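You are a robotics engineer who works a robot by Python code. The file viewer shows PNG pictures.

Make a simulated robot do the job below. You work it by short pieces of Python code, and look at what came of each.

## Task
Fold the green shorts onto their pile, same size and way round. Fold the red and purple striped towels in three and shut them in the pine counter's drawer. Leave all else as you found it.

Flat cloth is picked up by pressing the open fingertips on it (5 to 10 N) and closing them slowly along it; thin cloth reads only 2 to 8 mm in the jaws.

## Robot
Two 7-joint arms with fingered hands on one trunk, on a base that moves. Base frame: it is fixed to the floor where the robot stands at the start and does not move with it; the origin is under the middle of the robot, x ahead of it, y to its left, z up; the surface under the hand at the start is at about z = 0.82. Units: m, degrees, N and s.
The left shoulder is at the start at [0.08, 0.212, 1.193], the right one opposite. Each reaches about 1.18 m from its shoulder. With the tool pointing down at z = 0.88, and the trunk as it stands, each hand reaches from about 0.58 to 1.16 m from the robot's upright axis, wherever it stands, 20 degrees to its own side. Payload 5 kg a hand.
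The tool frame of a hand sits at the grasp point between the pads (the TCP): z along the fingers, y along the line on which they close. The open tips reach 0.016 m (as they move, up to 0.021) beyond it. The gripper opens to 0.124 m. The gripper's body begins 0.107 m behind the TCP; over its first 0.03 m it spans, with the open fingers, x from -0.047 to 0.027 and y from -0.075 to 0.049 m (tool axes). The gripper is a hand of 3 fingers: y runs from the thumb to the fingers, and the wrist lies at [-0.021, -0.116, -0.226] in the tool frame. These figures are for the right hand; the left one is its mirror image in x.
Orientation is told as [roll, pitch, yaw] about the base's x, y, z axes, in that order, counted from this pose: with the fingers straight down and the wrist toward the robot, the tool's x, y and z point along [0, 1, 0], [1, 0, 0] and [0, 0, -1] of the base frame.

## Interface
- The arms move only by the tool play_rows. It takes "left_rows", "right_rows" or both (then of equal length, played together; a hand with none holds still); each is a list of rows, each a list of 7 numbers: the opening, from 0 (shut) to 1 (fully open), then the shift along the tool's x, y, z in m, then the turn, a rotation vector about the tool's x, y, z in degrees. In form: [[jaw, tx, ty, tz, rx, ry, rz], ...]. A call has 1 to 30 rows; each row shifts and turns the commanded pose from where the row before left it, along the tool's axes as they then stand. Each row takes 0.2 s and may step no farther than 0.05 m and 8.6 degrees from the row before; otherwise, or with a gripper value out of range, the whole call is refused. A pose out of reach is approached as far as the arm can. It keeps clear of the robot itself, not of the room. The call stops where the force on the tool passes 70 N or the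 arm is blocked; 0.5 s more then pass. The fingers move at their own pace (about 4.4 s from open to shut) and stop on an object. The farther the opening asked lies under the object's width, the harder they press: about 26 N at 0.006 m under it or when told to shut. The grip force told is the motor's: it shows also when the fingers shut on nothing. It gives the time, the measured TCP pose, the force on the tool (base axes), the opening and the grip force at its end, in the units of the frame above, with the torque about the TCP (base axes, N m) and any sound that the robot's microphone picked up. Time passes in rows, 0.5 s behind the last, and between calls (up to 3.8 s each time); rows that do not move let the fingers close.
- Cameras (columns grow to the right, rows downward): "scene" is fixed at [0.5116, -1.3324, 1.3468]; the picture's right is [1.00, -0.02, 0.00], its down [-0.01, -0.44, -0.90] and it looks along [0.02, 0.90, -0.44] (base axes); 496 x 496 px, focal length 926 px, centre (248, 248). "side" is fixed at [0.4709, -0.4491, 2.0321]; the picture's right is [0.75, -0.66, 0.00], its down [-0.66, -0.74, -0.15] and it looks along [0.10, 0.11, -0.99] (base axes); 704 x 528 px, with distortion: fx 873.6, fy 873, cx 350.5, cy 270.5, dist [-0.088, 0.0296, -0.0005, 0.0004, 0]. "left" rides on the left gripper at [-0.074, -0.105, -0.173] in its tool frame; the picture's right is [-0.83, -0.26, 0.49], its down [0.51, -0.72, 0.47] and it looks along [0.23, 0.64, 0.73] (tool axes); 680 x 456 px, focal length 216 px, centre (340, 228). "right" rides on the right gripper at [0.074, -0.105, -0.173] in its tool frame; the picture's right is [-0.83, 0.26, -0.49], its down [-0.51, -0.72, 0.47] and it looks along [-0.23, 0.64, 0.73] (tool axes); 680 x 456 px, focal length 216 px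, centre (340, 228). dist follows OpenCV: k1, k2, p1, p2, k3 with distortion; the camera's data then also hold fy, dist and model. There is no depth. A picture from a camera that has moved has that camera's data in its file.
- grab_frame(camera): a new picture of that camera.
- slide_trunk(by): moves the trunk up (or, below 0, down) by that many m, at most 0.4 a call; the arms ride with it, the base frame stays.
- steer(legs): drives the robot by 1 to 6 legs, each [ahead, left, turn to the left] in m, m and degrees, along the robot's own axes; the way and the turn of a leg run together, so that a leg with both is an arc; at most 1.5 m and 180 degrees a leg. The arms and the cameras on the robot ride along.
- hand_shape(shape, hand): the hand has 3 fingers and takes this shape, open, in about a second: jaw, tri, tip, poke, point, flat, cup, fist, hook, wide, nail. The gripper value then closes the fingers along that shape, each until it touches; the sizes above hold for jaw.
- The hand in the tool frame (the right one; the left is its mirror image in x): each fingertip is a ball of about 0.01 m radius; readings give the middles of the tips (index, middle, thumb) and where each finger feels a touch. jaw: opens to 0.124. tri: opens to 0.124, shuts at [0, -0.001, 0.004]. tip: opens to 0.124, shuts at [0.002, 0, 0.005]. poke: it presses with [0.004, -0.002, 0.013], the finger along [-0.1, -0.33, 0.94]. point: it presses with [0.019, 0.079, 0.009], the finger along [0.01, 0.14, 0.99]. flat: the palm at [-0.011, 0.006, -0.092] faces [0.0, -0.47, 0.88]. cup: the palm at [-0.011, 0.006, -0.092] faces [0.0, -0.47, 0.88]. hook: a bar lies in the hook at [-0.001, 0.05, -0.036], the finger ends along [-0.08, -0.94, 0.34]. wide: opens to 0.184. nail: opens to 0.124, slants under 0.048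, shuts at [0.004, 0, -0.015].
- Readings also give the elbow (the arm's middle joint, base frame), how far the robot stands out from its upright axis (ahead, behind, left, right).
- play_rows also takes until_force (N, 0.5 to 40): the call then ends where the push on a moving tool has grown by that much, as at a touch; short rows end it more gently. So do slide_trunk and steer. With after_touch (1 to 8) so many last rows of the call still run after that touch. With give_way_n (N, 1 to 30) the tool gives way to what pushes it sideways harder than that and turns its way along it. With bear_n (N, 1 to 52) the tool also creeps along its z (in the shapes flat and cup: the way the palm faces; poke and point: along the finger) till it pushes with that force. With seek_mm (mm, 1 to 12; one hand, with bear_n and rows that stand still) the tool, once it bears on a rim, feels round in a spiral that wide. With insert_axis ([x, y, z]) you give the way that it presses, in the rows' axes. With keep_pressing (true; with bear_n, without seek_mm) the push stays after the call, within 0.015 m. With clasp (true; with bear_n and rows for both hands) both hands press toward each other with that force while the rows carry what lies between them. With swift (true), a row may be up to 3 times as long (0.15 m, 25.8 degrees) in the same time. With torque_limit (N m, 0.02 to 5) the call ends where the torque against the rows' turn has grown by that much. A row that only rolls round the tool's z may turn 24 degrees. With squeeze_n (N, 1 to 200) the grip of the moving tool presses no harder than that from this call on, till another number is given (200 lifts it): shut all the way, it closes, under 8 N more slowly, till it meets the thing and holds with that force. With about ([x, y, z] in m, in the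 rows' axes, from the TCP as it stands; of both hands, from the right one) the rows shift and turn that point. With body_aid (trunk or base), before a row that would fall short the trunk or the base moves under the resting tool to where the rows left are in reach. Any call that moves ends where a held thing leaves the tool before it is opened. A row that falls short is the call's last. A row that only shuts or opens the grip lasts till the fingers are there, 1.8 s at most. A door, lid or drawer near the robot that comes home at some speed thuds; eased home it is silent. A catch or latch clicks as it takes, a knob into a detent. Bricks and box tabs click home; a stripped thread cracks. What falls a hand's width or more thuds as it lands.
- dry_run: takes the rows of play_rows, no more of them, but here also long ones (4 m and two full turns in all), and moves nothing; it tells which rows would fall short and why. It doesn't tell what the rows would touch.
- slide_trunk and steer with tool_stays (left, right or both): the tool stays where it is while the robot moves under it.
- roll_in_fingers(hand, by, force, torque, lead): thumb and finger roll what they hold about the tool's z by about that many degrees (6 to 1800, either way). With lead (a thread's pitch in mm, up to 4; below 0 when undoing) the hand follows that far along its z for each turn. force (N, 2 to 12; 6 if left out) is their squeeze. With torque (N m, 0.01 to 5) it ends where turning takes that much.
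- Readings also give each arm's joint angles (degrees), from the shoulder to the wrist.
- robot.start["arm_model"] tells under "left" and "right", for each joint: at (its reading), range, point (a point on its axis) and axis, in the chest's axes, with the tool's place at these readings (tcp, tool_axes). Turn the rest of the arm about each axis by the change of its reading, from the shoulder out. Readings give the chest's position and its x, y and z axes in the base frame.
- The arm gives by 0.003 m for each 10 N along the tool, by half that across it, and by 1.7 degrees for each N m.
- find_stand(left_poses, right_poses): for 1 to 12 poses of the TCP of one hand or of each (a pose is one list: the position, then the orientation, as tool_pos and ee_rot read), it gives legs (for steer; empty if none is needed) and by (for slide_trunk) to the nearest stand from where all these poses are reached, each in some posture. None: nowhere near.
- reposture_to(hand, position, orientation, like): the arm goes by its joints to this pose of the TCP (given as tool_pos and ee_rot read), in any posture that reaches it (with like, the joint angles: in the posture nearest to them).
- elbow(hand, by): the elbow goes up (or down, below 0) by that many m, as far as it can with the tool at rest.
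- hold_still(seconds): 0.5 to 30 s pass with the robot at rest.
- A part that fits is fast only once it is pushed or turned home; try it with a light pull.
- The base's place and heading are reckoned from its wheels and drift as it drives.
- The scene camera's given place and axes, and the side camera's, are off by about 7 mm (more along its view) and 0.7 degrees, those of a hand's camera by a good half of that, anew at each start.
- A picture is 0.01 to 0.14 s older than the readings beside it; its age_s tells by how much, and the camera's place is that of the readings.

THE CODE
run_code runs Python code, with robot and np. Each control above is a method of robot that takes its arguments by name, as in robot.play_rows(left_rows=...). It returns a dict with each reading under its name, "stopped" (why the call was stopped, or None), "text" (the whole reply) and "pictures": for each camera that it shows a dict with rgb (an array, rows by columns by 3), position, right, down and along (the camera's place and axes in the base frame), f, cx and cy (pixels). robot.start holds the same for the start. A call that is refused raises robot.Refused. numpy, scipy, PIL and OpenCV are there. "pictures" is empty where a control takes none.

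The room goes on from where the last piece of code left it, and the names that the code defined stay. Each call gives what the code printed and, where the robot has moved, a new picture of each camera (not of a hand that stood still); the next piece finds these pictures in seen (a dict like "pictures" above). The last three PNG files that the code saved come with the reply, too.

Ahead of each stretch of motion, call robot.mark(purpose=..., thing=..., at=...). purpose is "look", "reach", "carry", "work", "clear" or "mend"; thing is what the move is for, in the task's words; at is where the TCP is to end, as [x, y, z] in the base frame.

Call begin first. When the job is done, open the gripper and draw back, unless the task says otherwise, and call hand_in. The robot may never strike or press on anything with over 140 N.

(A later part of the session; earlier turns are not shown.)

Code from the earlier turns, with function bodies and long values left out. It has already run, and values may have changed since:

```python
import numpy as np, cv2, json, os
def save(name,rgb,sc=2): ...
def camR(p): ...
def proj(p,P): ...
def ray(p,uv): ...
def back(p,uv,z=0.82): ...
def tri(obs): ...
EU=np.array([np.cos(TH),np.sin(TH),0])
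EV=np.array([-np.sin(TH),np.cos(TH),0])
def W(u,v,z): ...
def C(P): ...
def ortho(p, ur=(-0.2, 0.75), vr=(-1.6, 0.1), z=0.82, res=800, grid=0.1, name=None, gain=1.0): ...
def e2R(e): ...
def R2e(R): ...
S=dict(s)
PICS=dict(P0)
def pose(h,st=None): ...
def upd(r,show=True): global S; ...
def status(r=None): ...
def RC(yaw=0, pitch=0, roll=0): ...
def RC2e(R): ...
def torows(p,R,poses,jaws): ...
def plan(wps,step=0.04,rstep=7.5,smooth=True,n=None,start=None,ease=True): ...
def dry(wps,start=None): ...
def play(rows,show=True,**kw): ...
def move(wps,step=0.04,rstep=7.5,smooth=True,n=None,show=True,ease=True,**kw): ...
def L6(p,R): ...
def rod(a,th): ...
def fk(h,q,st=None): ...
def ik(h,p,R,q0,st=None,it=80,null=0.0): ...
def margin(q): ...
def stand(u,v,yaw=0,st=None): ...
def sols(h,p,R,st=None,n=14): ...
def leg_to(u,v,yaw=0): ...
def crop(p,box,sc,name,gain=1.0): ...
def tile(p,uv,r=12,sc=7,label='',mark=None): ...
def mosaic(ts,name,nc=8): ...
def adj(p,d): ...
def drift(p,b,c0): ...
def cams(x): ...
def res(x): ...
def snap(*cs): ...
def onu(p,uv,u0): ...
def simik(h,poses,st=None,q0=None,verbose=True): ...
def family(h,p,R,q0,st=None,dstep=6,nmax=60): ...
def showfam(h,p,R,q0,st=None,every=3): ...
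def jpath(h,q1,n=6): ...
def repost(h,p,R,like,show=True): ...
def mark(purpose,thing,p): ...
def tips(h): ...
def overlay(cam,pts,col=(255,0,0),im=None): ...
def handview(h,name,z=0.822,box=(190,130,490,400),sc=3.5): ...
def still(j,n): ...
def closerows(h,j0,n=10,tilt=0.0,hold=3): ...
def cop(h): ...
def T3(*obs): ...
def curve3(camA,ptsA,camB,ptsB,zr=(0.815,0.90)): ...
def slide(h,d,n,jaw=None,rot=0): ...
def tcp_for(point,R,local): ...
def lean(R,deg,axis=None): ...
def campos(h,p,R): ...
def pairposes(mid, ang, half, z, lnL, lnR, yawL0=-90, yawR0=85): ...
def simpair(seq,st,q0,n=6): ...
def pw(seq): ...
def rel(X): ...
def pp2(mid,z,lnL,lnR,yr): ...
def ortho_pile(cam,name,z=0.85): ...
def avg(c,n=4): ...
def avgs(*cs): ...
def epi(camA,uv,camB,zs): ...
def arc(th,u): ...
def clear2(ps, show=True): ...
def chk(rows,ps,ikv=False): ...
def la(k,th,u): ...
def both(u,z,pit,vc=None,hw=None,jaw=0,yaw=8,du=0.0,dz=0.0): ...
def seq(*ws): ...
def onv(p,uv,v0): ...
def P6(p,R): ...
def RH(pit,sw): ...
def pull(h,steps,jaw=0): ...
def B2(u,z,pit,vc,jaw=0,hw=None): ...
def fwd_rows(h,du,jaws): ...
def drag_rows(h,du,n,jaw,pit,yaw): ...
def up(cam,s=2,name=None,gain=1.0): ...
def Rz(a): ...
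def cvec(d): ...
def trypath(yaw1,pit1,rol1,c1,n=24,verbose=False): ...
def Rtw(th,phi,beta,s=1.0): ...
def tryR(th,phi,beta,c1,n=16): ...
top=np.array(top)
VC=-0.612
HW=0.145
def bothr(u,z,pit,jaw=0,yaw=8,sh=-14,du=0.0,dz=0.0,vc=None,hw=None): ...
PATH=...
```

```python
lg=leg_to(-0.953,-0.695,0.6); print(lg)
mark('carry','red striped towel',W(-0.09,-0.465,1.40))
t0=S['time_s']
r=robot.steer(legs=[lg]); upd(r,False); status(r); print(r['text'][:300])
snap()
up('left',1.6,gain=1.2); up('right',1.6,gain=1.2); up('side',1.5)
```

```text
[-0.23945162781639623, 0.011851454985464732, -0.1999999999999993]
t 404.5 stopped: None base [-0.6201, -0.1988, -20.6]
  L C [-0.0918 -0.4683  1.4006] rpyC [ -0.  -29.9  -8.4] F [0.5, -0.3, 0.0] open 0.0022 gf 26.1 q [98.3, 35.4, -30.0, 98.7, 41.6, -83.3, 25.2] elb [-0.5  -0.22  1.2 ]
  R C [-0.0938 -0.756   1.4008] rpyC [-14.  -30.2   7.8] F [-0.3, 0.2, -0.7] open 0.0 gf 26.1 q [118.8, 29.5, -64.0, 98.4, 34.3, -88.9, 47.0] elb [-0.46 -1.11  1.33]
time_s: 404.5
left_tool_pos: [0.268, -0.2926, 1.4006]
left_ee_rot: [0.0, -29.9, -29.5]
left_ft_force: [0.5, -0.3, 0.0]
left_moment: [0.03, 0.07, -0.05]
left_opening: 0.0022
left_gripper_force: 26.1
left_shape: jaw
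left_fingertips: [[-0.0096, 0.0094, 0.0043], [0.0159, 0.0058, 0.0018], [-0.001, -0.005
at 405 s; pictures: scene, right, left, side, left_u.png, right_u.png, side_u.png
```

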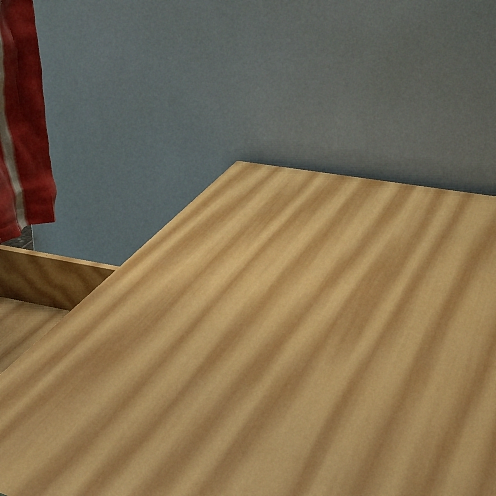

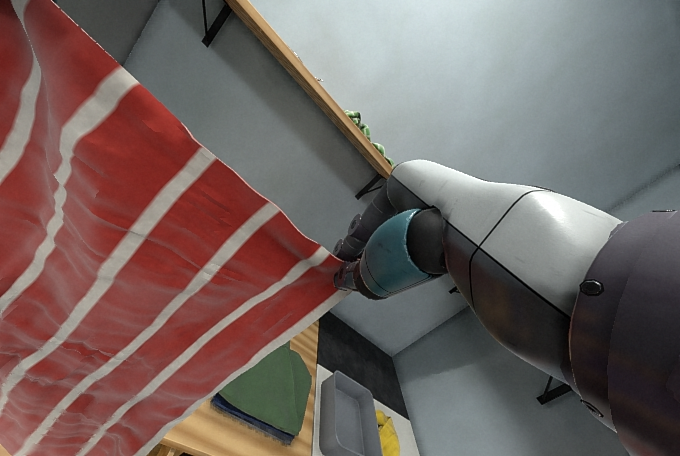

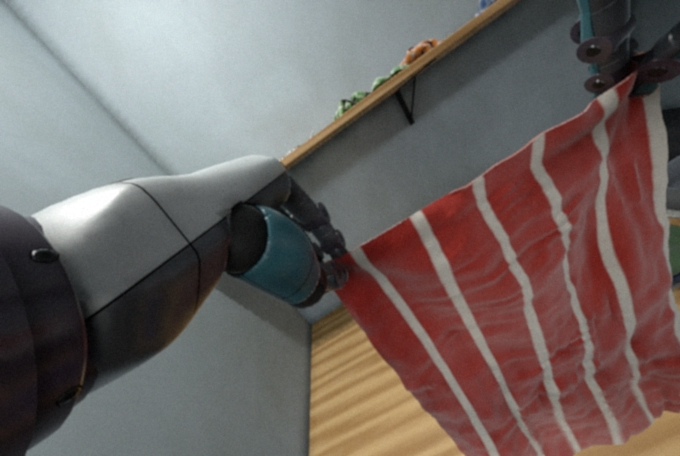

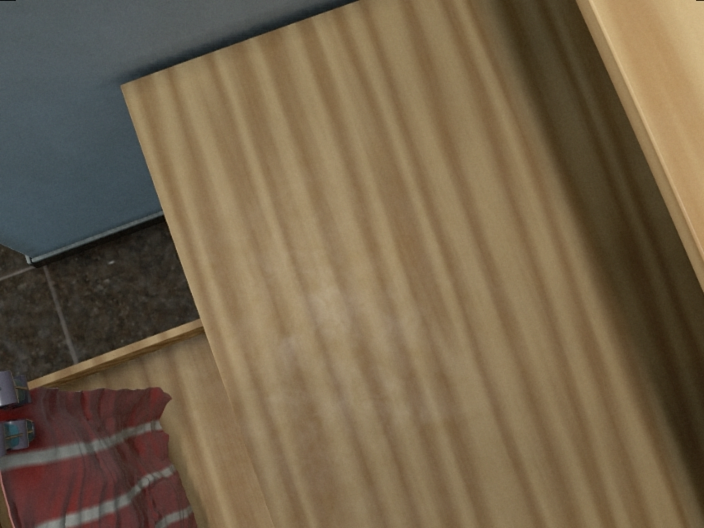

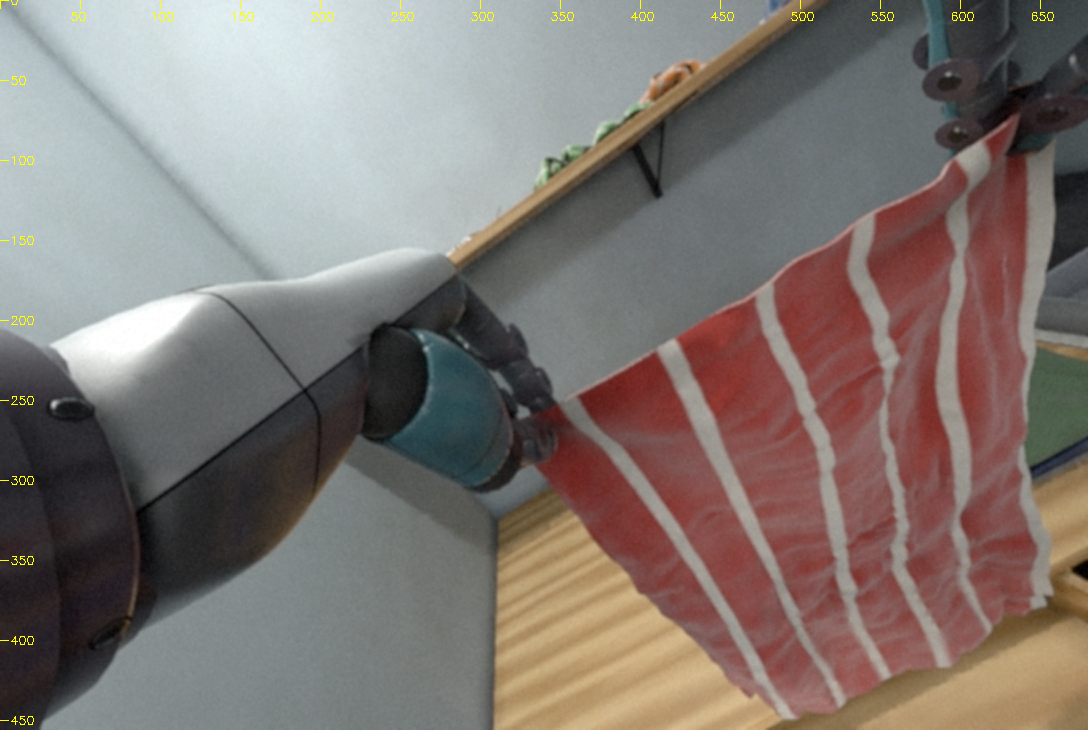

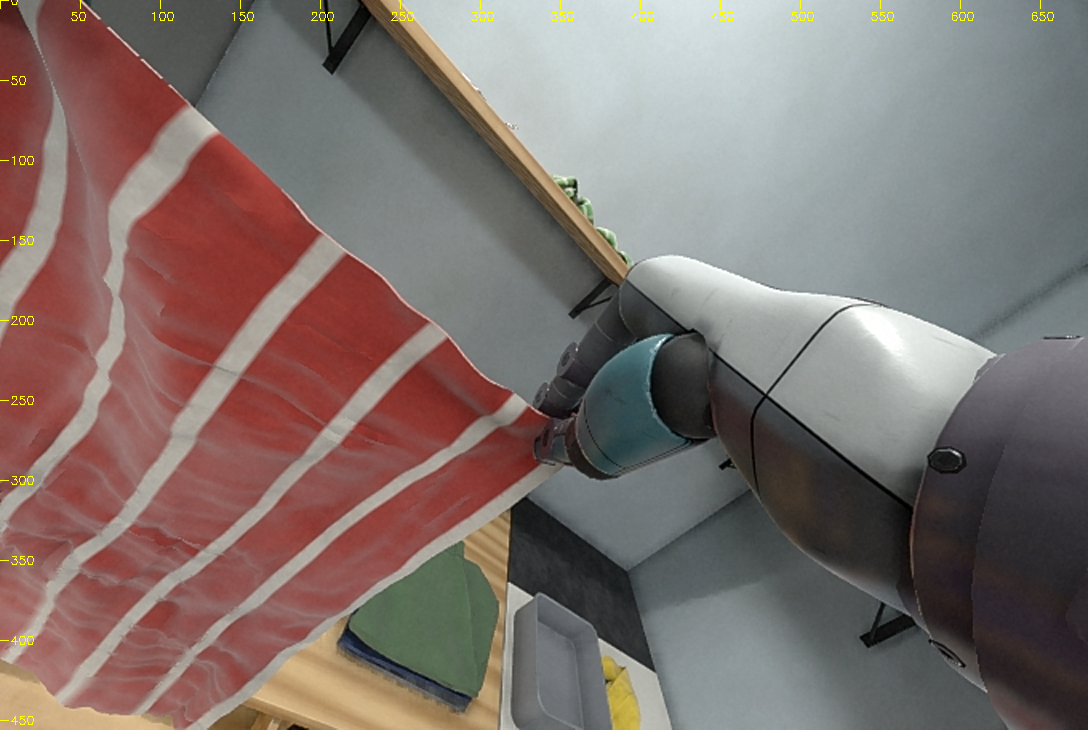

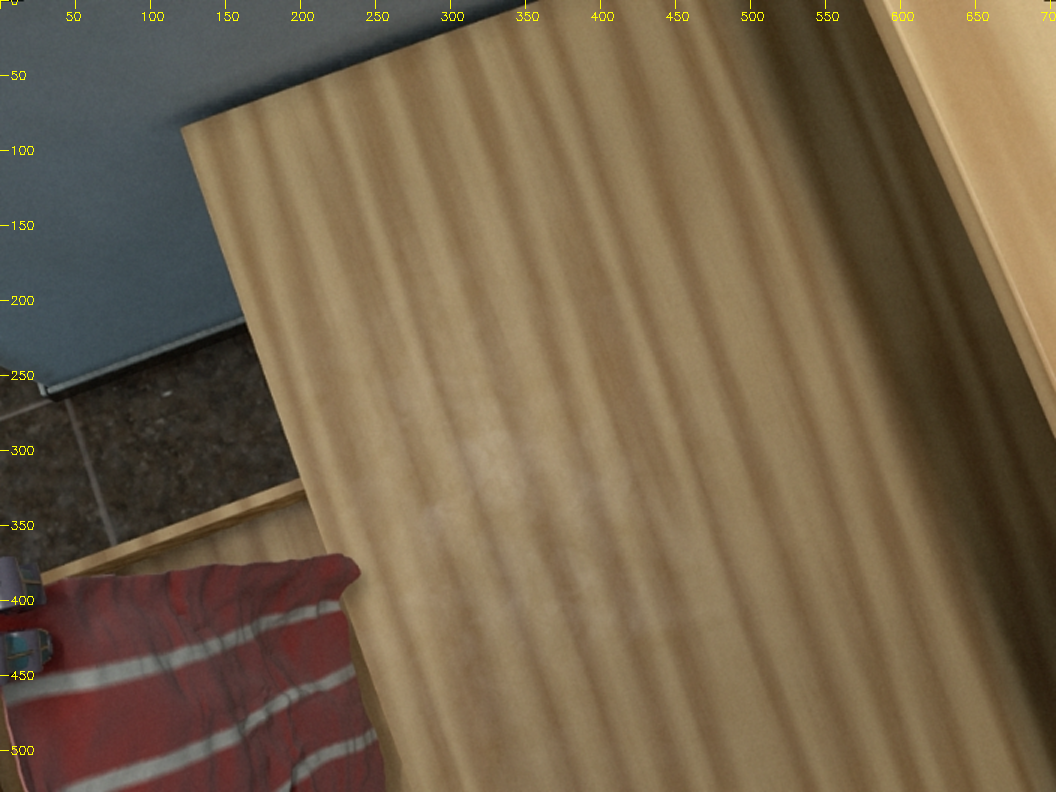

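```python
snap()
tp=tips('left'); print(proj(PICS['side'],tp).round(1))
crop(PICS['side'],(0,300,300,528),4,'a.png',1.1)
edge=[W(-0.01,v,0.82) for v in np.linspace(-1.25,0,60)]+[W(u,-0.868,0.78) for u in np.linspace(-0.4,-0.01,20)]+[W(u,0.0,0.82) for u in np.linspace(0,0.6,30)]
crop(overlay(PICS['right'],edge,(0,255,255)),(0,300,400,456),3,'b.png',1.1)
crop(overlay(PICS['left'],edge,(0,255,255)),(280,280,680,456),3,'c.png',1.1)
print([C(back(PICS['side'],uv,0.82)).round(3) for uv in [(121,86),(164,213),(201,320),(240,430),(272,520)]])
```

```text
[[ 18.4 437.8]
 [  6.9 404.4]
 [ -0.8 430. ]]
[array([-0.004,  0.012,  0.82 ]), array([-0.005, -0.193,  0.82 ]), array([-0.005, -0.357,  0.82 ]), array([-0.005, -0.519,  0.82 ]), array([-0.006, -0.649,  0.82 ])]
at 409 s; pictures: a.png, b.png, c.png
```

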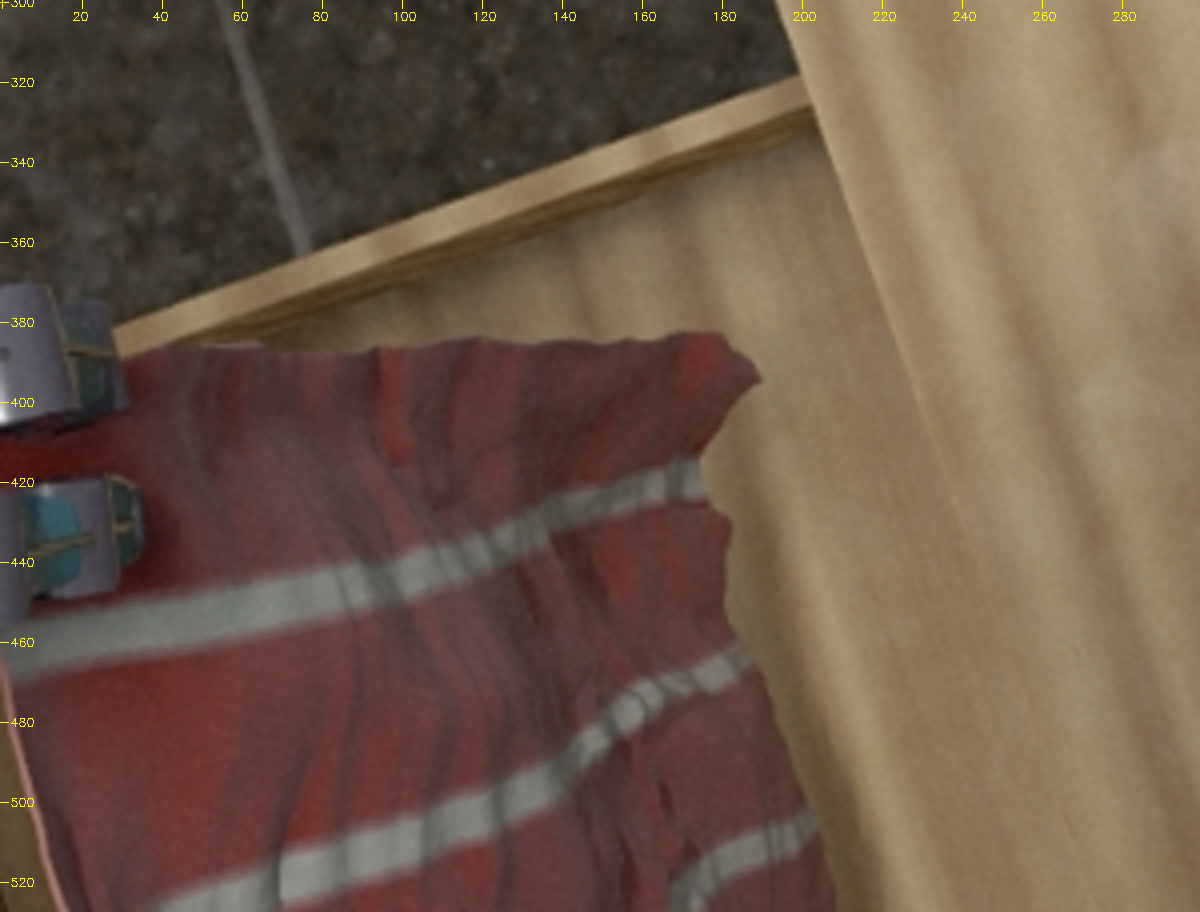

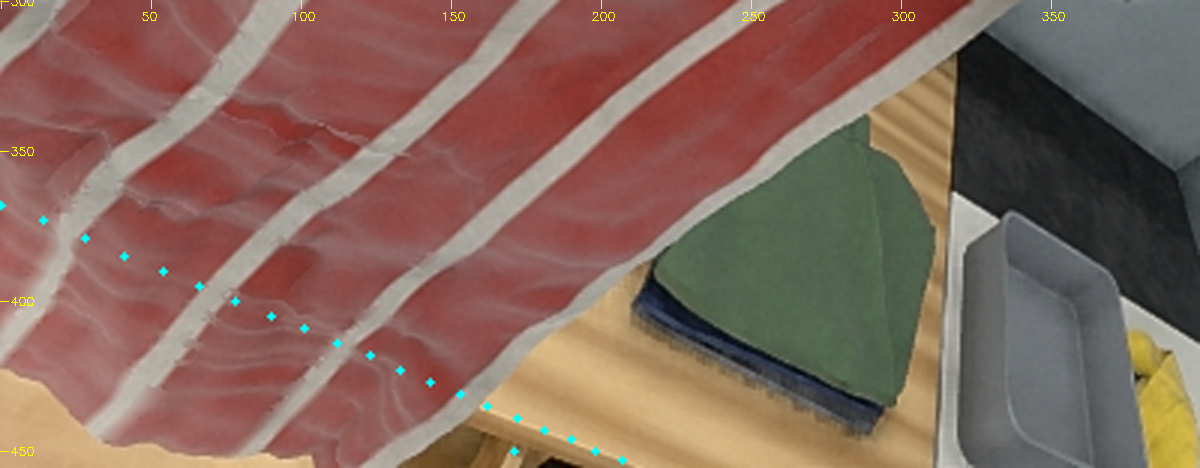

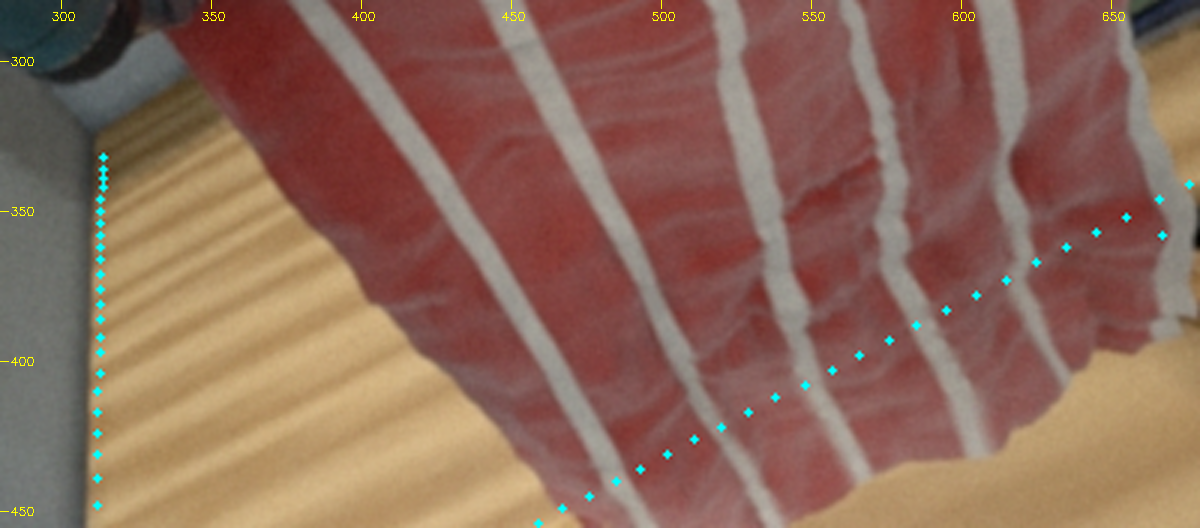

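```python
rows,ps=plan(seq(bothr(-0.085,1.33,-32),bothr(-0.065,1.28,-34),bothr(-0.022,1.243,-36)),step=0.022); chk(rows,ps)
mark('work','red striped towel',W(-0.022,VC+HW,1.243))
r=play(rows)
snap()
crop(PICS['side'],(60,300,360,528),4,'a.png',1.1)
up('left',1.6,gain=1.2); up('right',1.6,gain=1.2)
```

```text
10 rows: ['every row is in reach']
min hand clearance 0.102
left q end [ 83.  36. -31.  98.  31. -63.  27.] elbow v -0.22 -0.2 zmin 1.09 err 0.0002
right q end [107.  31. -70.  97.  18. -75.  56.] elbow v -1.13 -1.12 zmin 1.23 err 0.0002
t 411.3 stopped: None base [-0.6201, -0.1989, -20.6]
  L C [-0.0209 -0.4672  1.2423] rpyC [ -0.  -35.9  -8. ] F [0.4, -0.4, 0.2] open 0.0022 gf 25.8 q [82.2, 35.5, -30.7, 97.6, 30.6, -62.8, 26.2] elb [-0.54 -0.22  1.09]
  R C [-0.0216 -0.7573  1.2418] rpyC [-14.1 -35.8   8.1] F [-0.7, 0.8, -0.3] open 0.0 gf 26.1 q [105.9, 30.9, -69.5, 97.1, 17.4, -75.0, 55.1] elb [-0.46 -1.12  1.23]
at 412 s; pictures: scene, right, left, side, a.png, left_u.png, right_u.png
```

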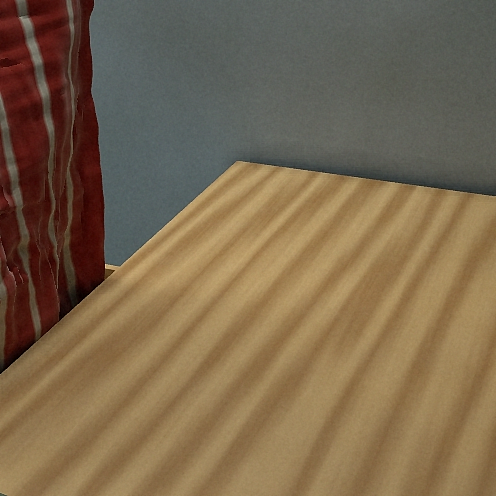

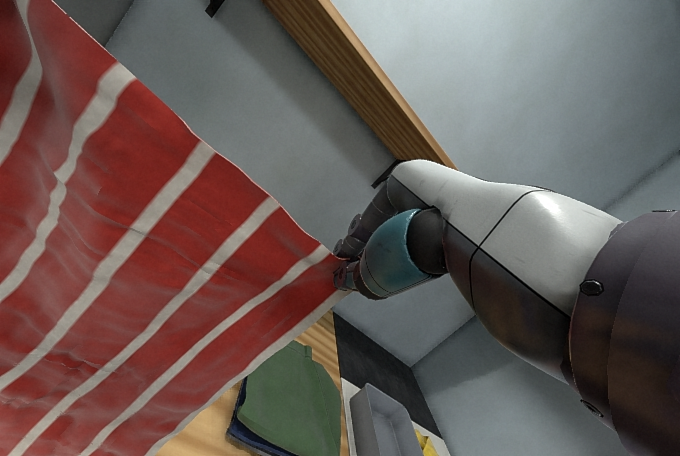

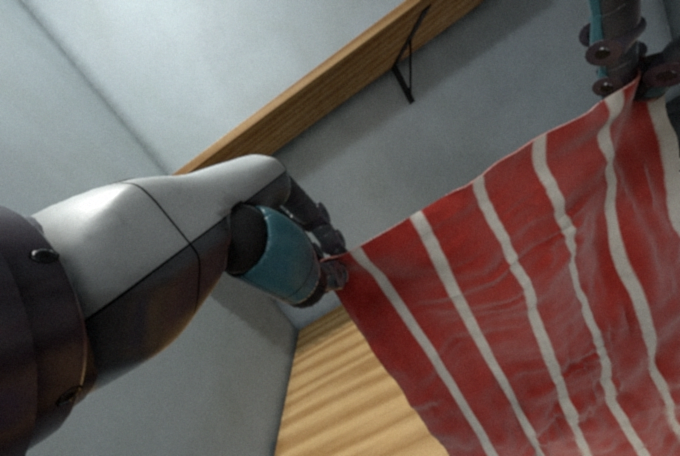

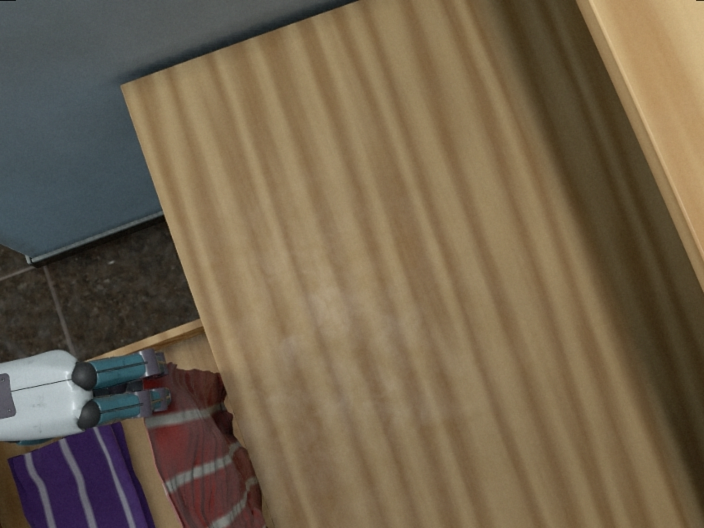

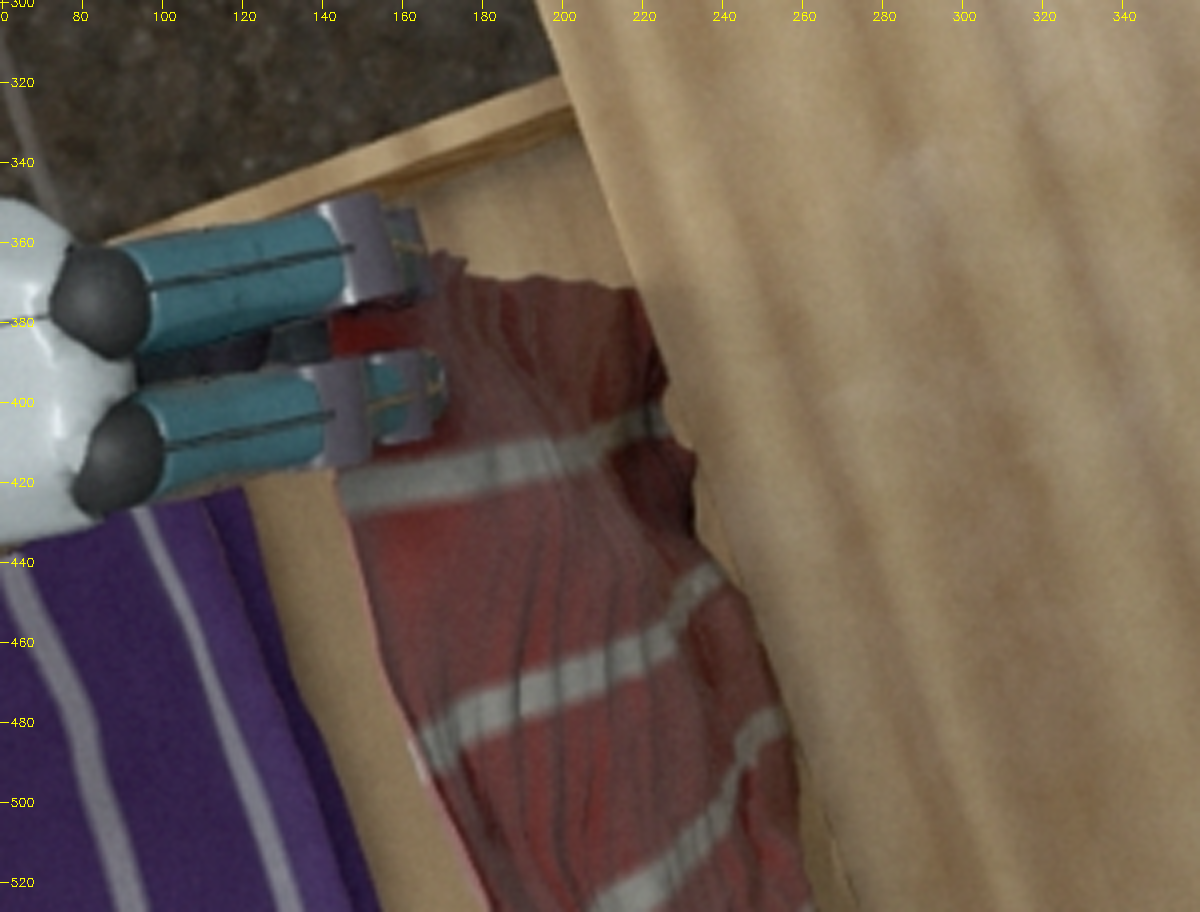

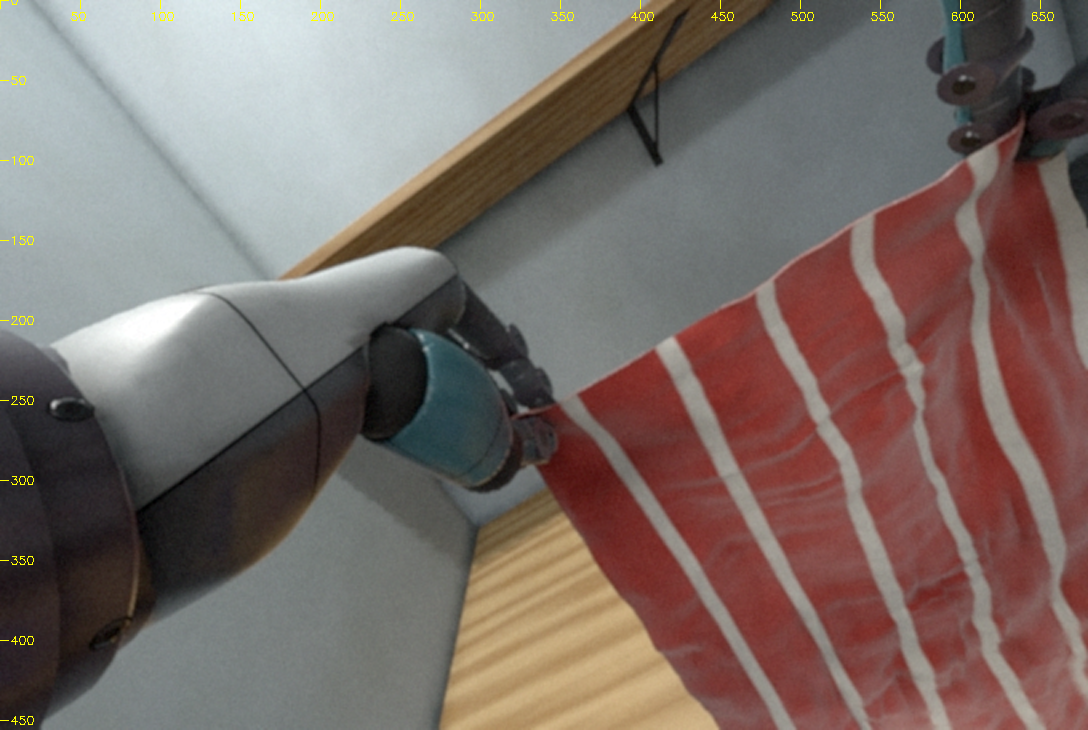

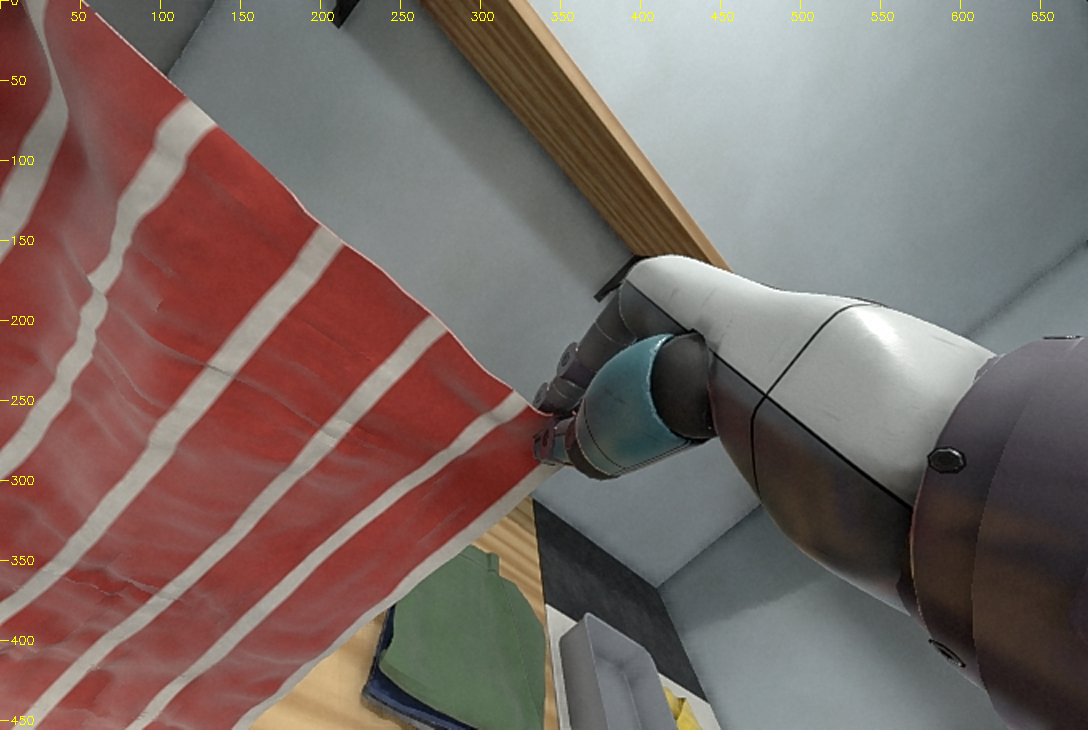

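```python
rows,ps=plan(seq(bothr(-0.042,1.221,-37),bothr(-0.08,1.192,-39),bothr(-0.138,1.14,-41),bothr(-0.22,1.077,-42),bothr(-0.272,1.058,-42)),step=0.025); chk(rows,ps)
mark('work','red striped towel',W(-0.272,VC+HW,1.058))
r=play(rows)
snap()
crop(PICS['side'],(0,300,300,528),4,'a.png',1.1)
up('left',1.6,gain=1.2); up('right',1.6,gain=1.2)
```

```text
14 rows: ['every row is in reach']
min hand clearance 0.106
left q end [ 36.  49. -18. 135.   7. -54.  46.] elbow v -0.22 -0.13 zmin 0.97 err 0.0003
right q end [ 86.  41. -80. 134. -12. -94.  73.] elbow v -1.2 -1.13 zmin 1.1 err 0.0002
t 416.2 stopped: None base [-0.6201, -0.1989, -20.6]
  L C [-0.2728 -0.4671  1.0586] rpyC [ -0.2 -42.   -7.6] F [0.6, -0.5, -0.1] open 0.0022 gf 25.7 q [36.6, 49.5, -17.9, 135.6, 6.8, -54.5, 46.7] elb [-0.79 -0.13  0.97]
  R C [-0.2719 -0.7563  1.0583] rpyC [-14.1 -42.5   8.2] F [-0.1, 0.0, 0.1] open 0.0 gf 25.9 q [86.7, 41.4, -81.2, 133.7, -12.2, -94.2, 73.2] elb [-0.54 -1.2   1.1 ]
at 417 s; pictures: scene, right, left, side, a.png, left_u.png, right_u.png
```

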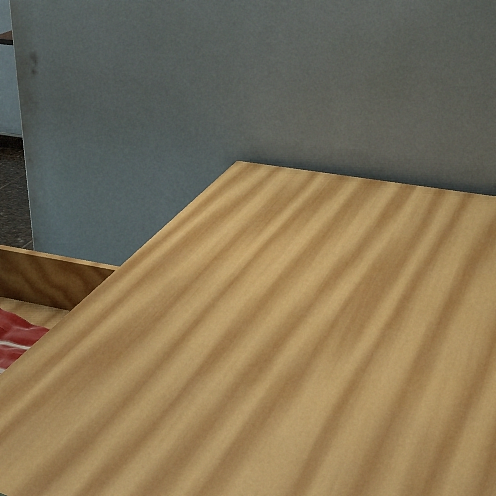

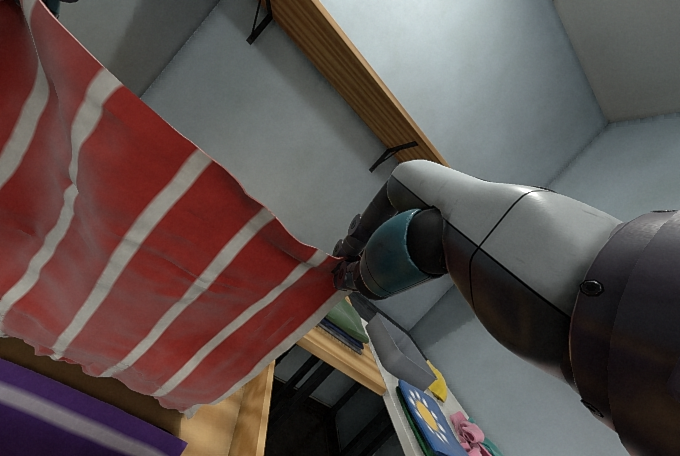

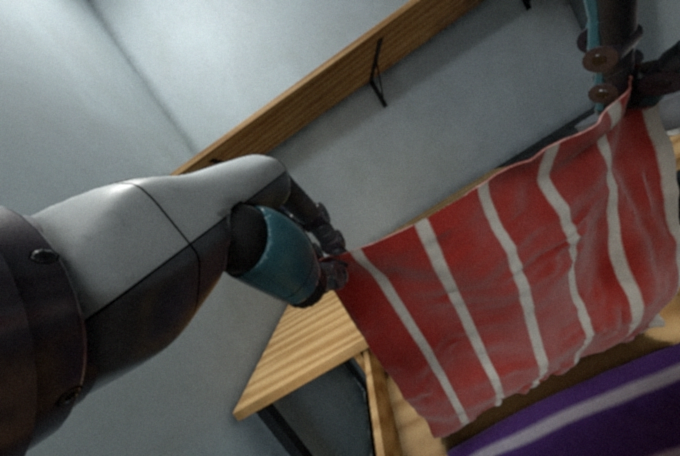

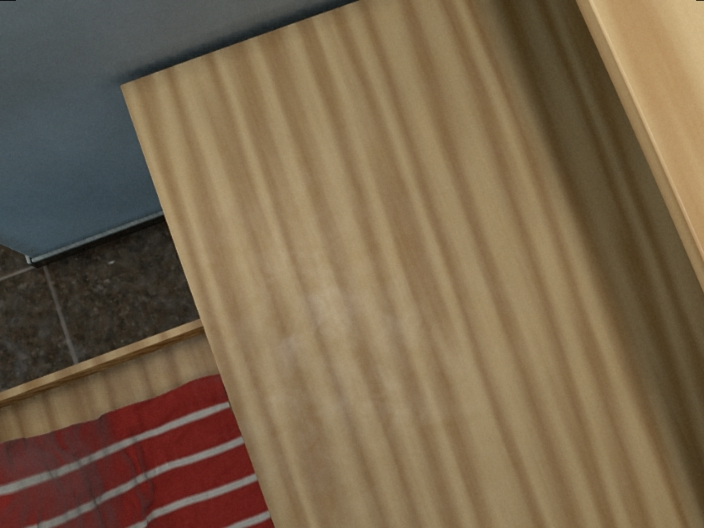

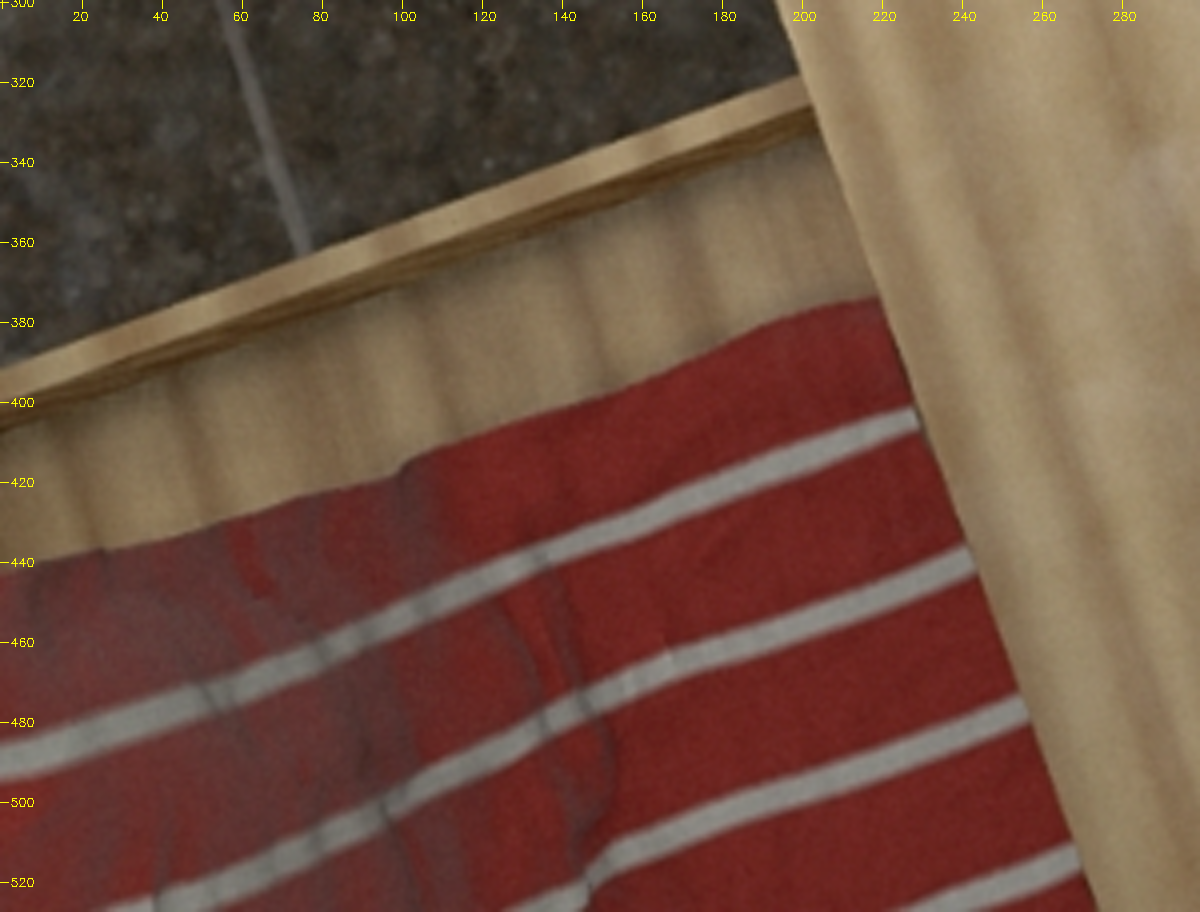

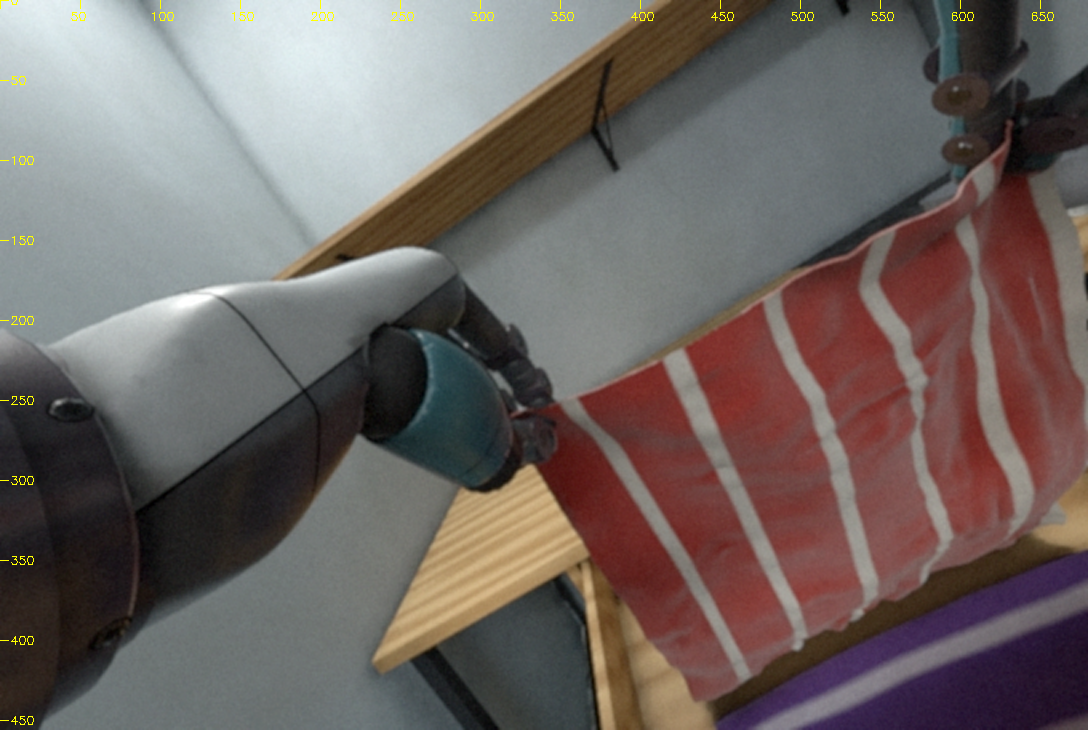

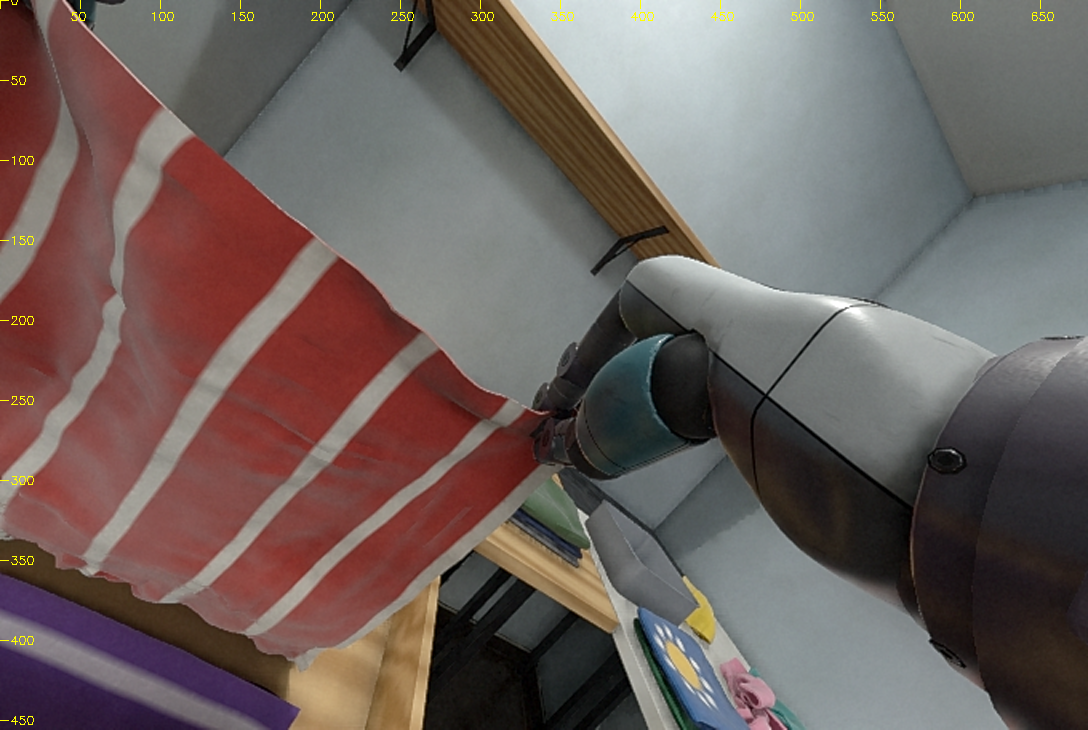

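```python
snap()
crop(PICS['left'],(320,230,560,456),4.5,'a.png',1.5)
crop(PICS['right'],(0,240,360,456),3.2,'b.png',1.5)
crop(PICS['side'],(0,350,290,528),4,'c.png',1.2)
```

```text
at 417 s; pictures: a.png, b.png, c.png
```

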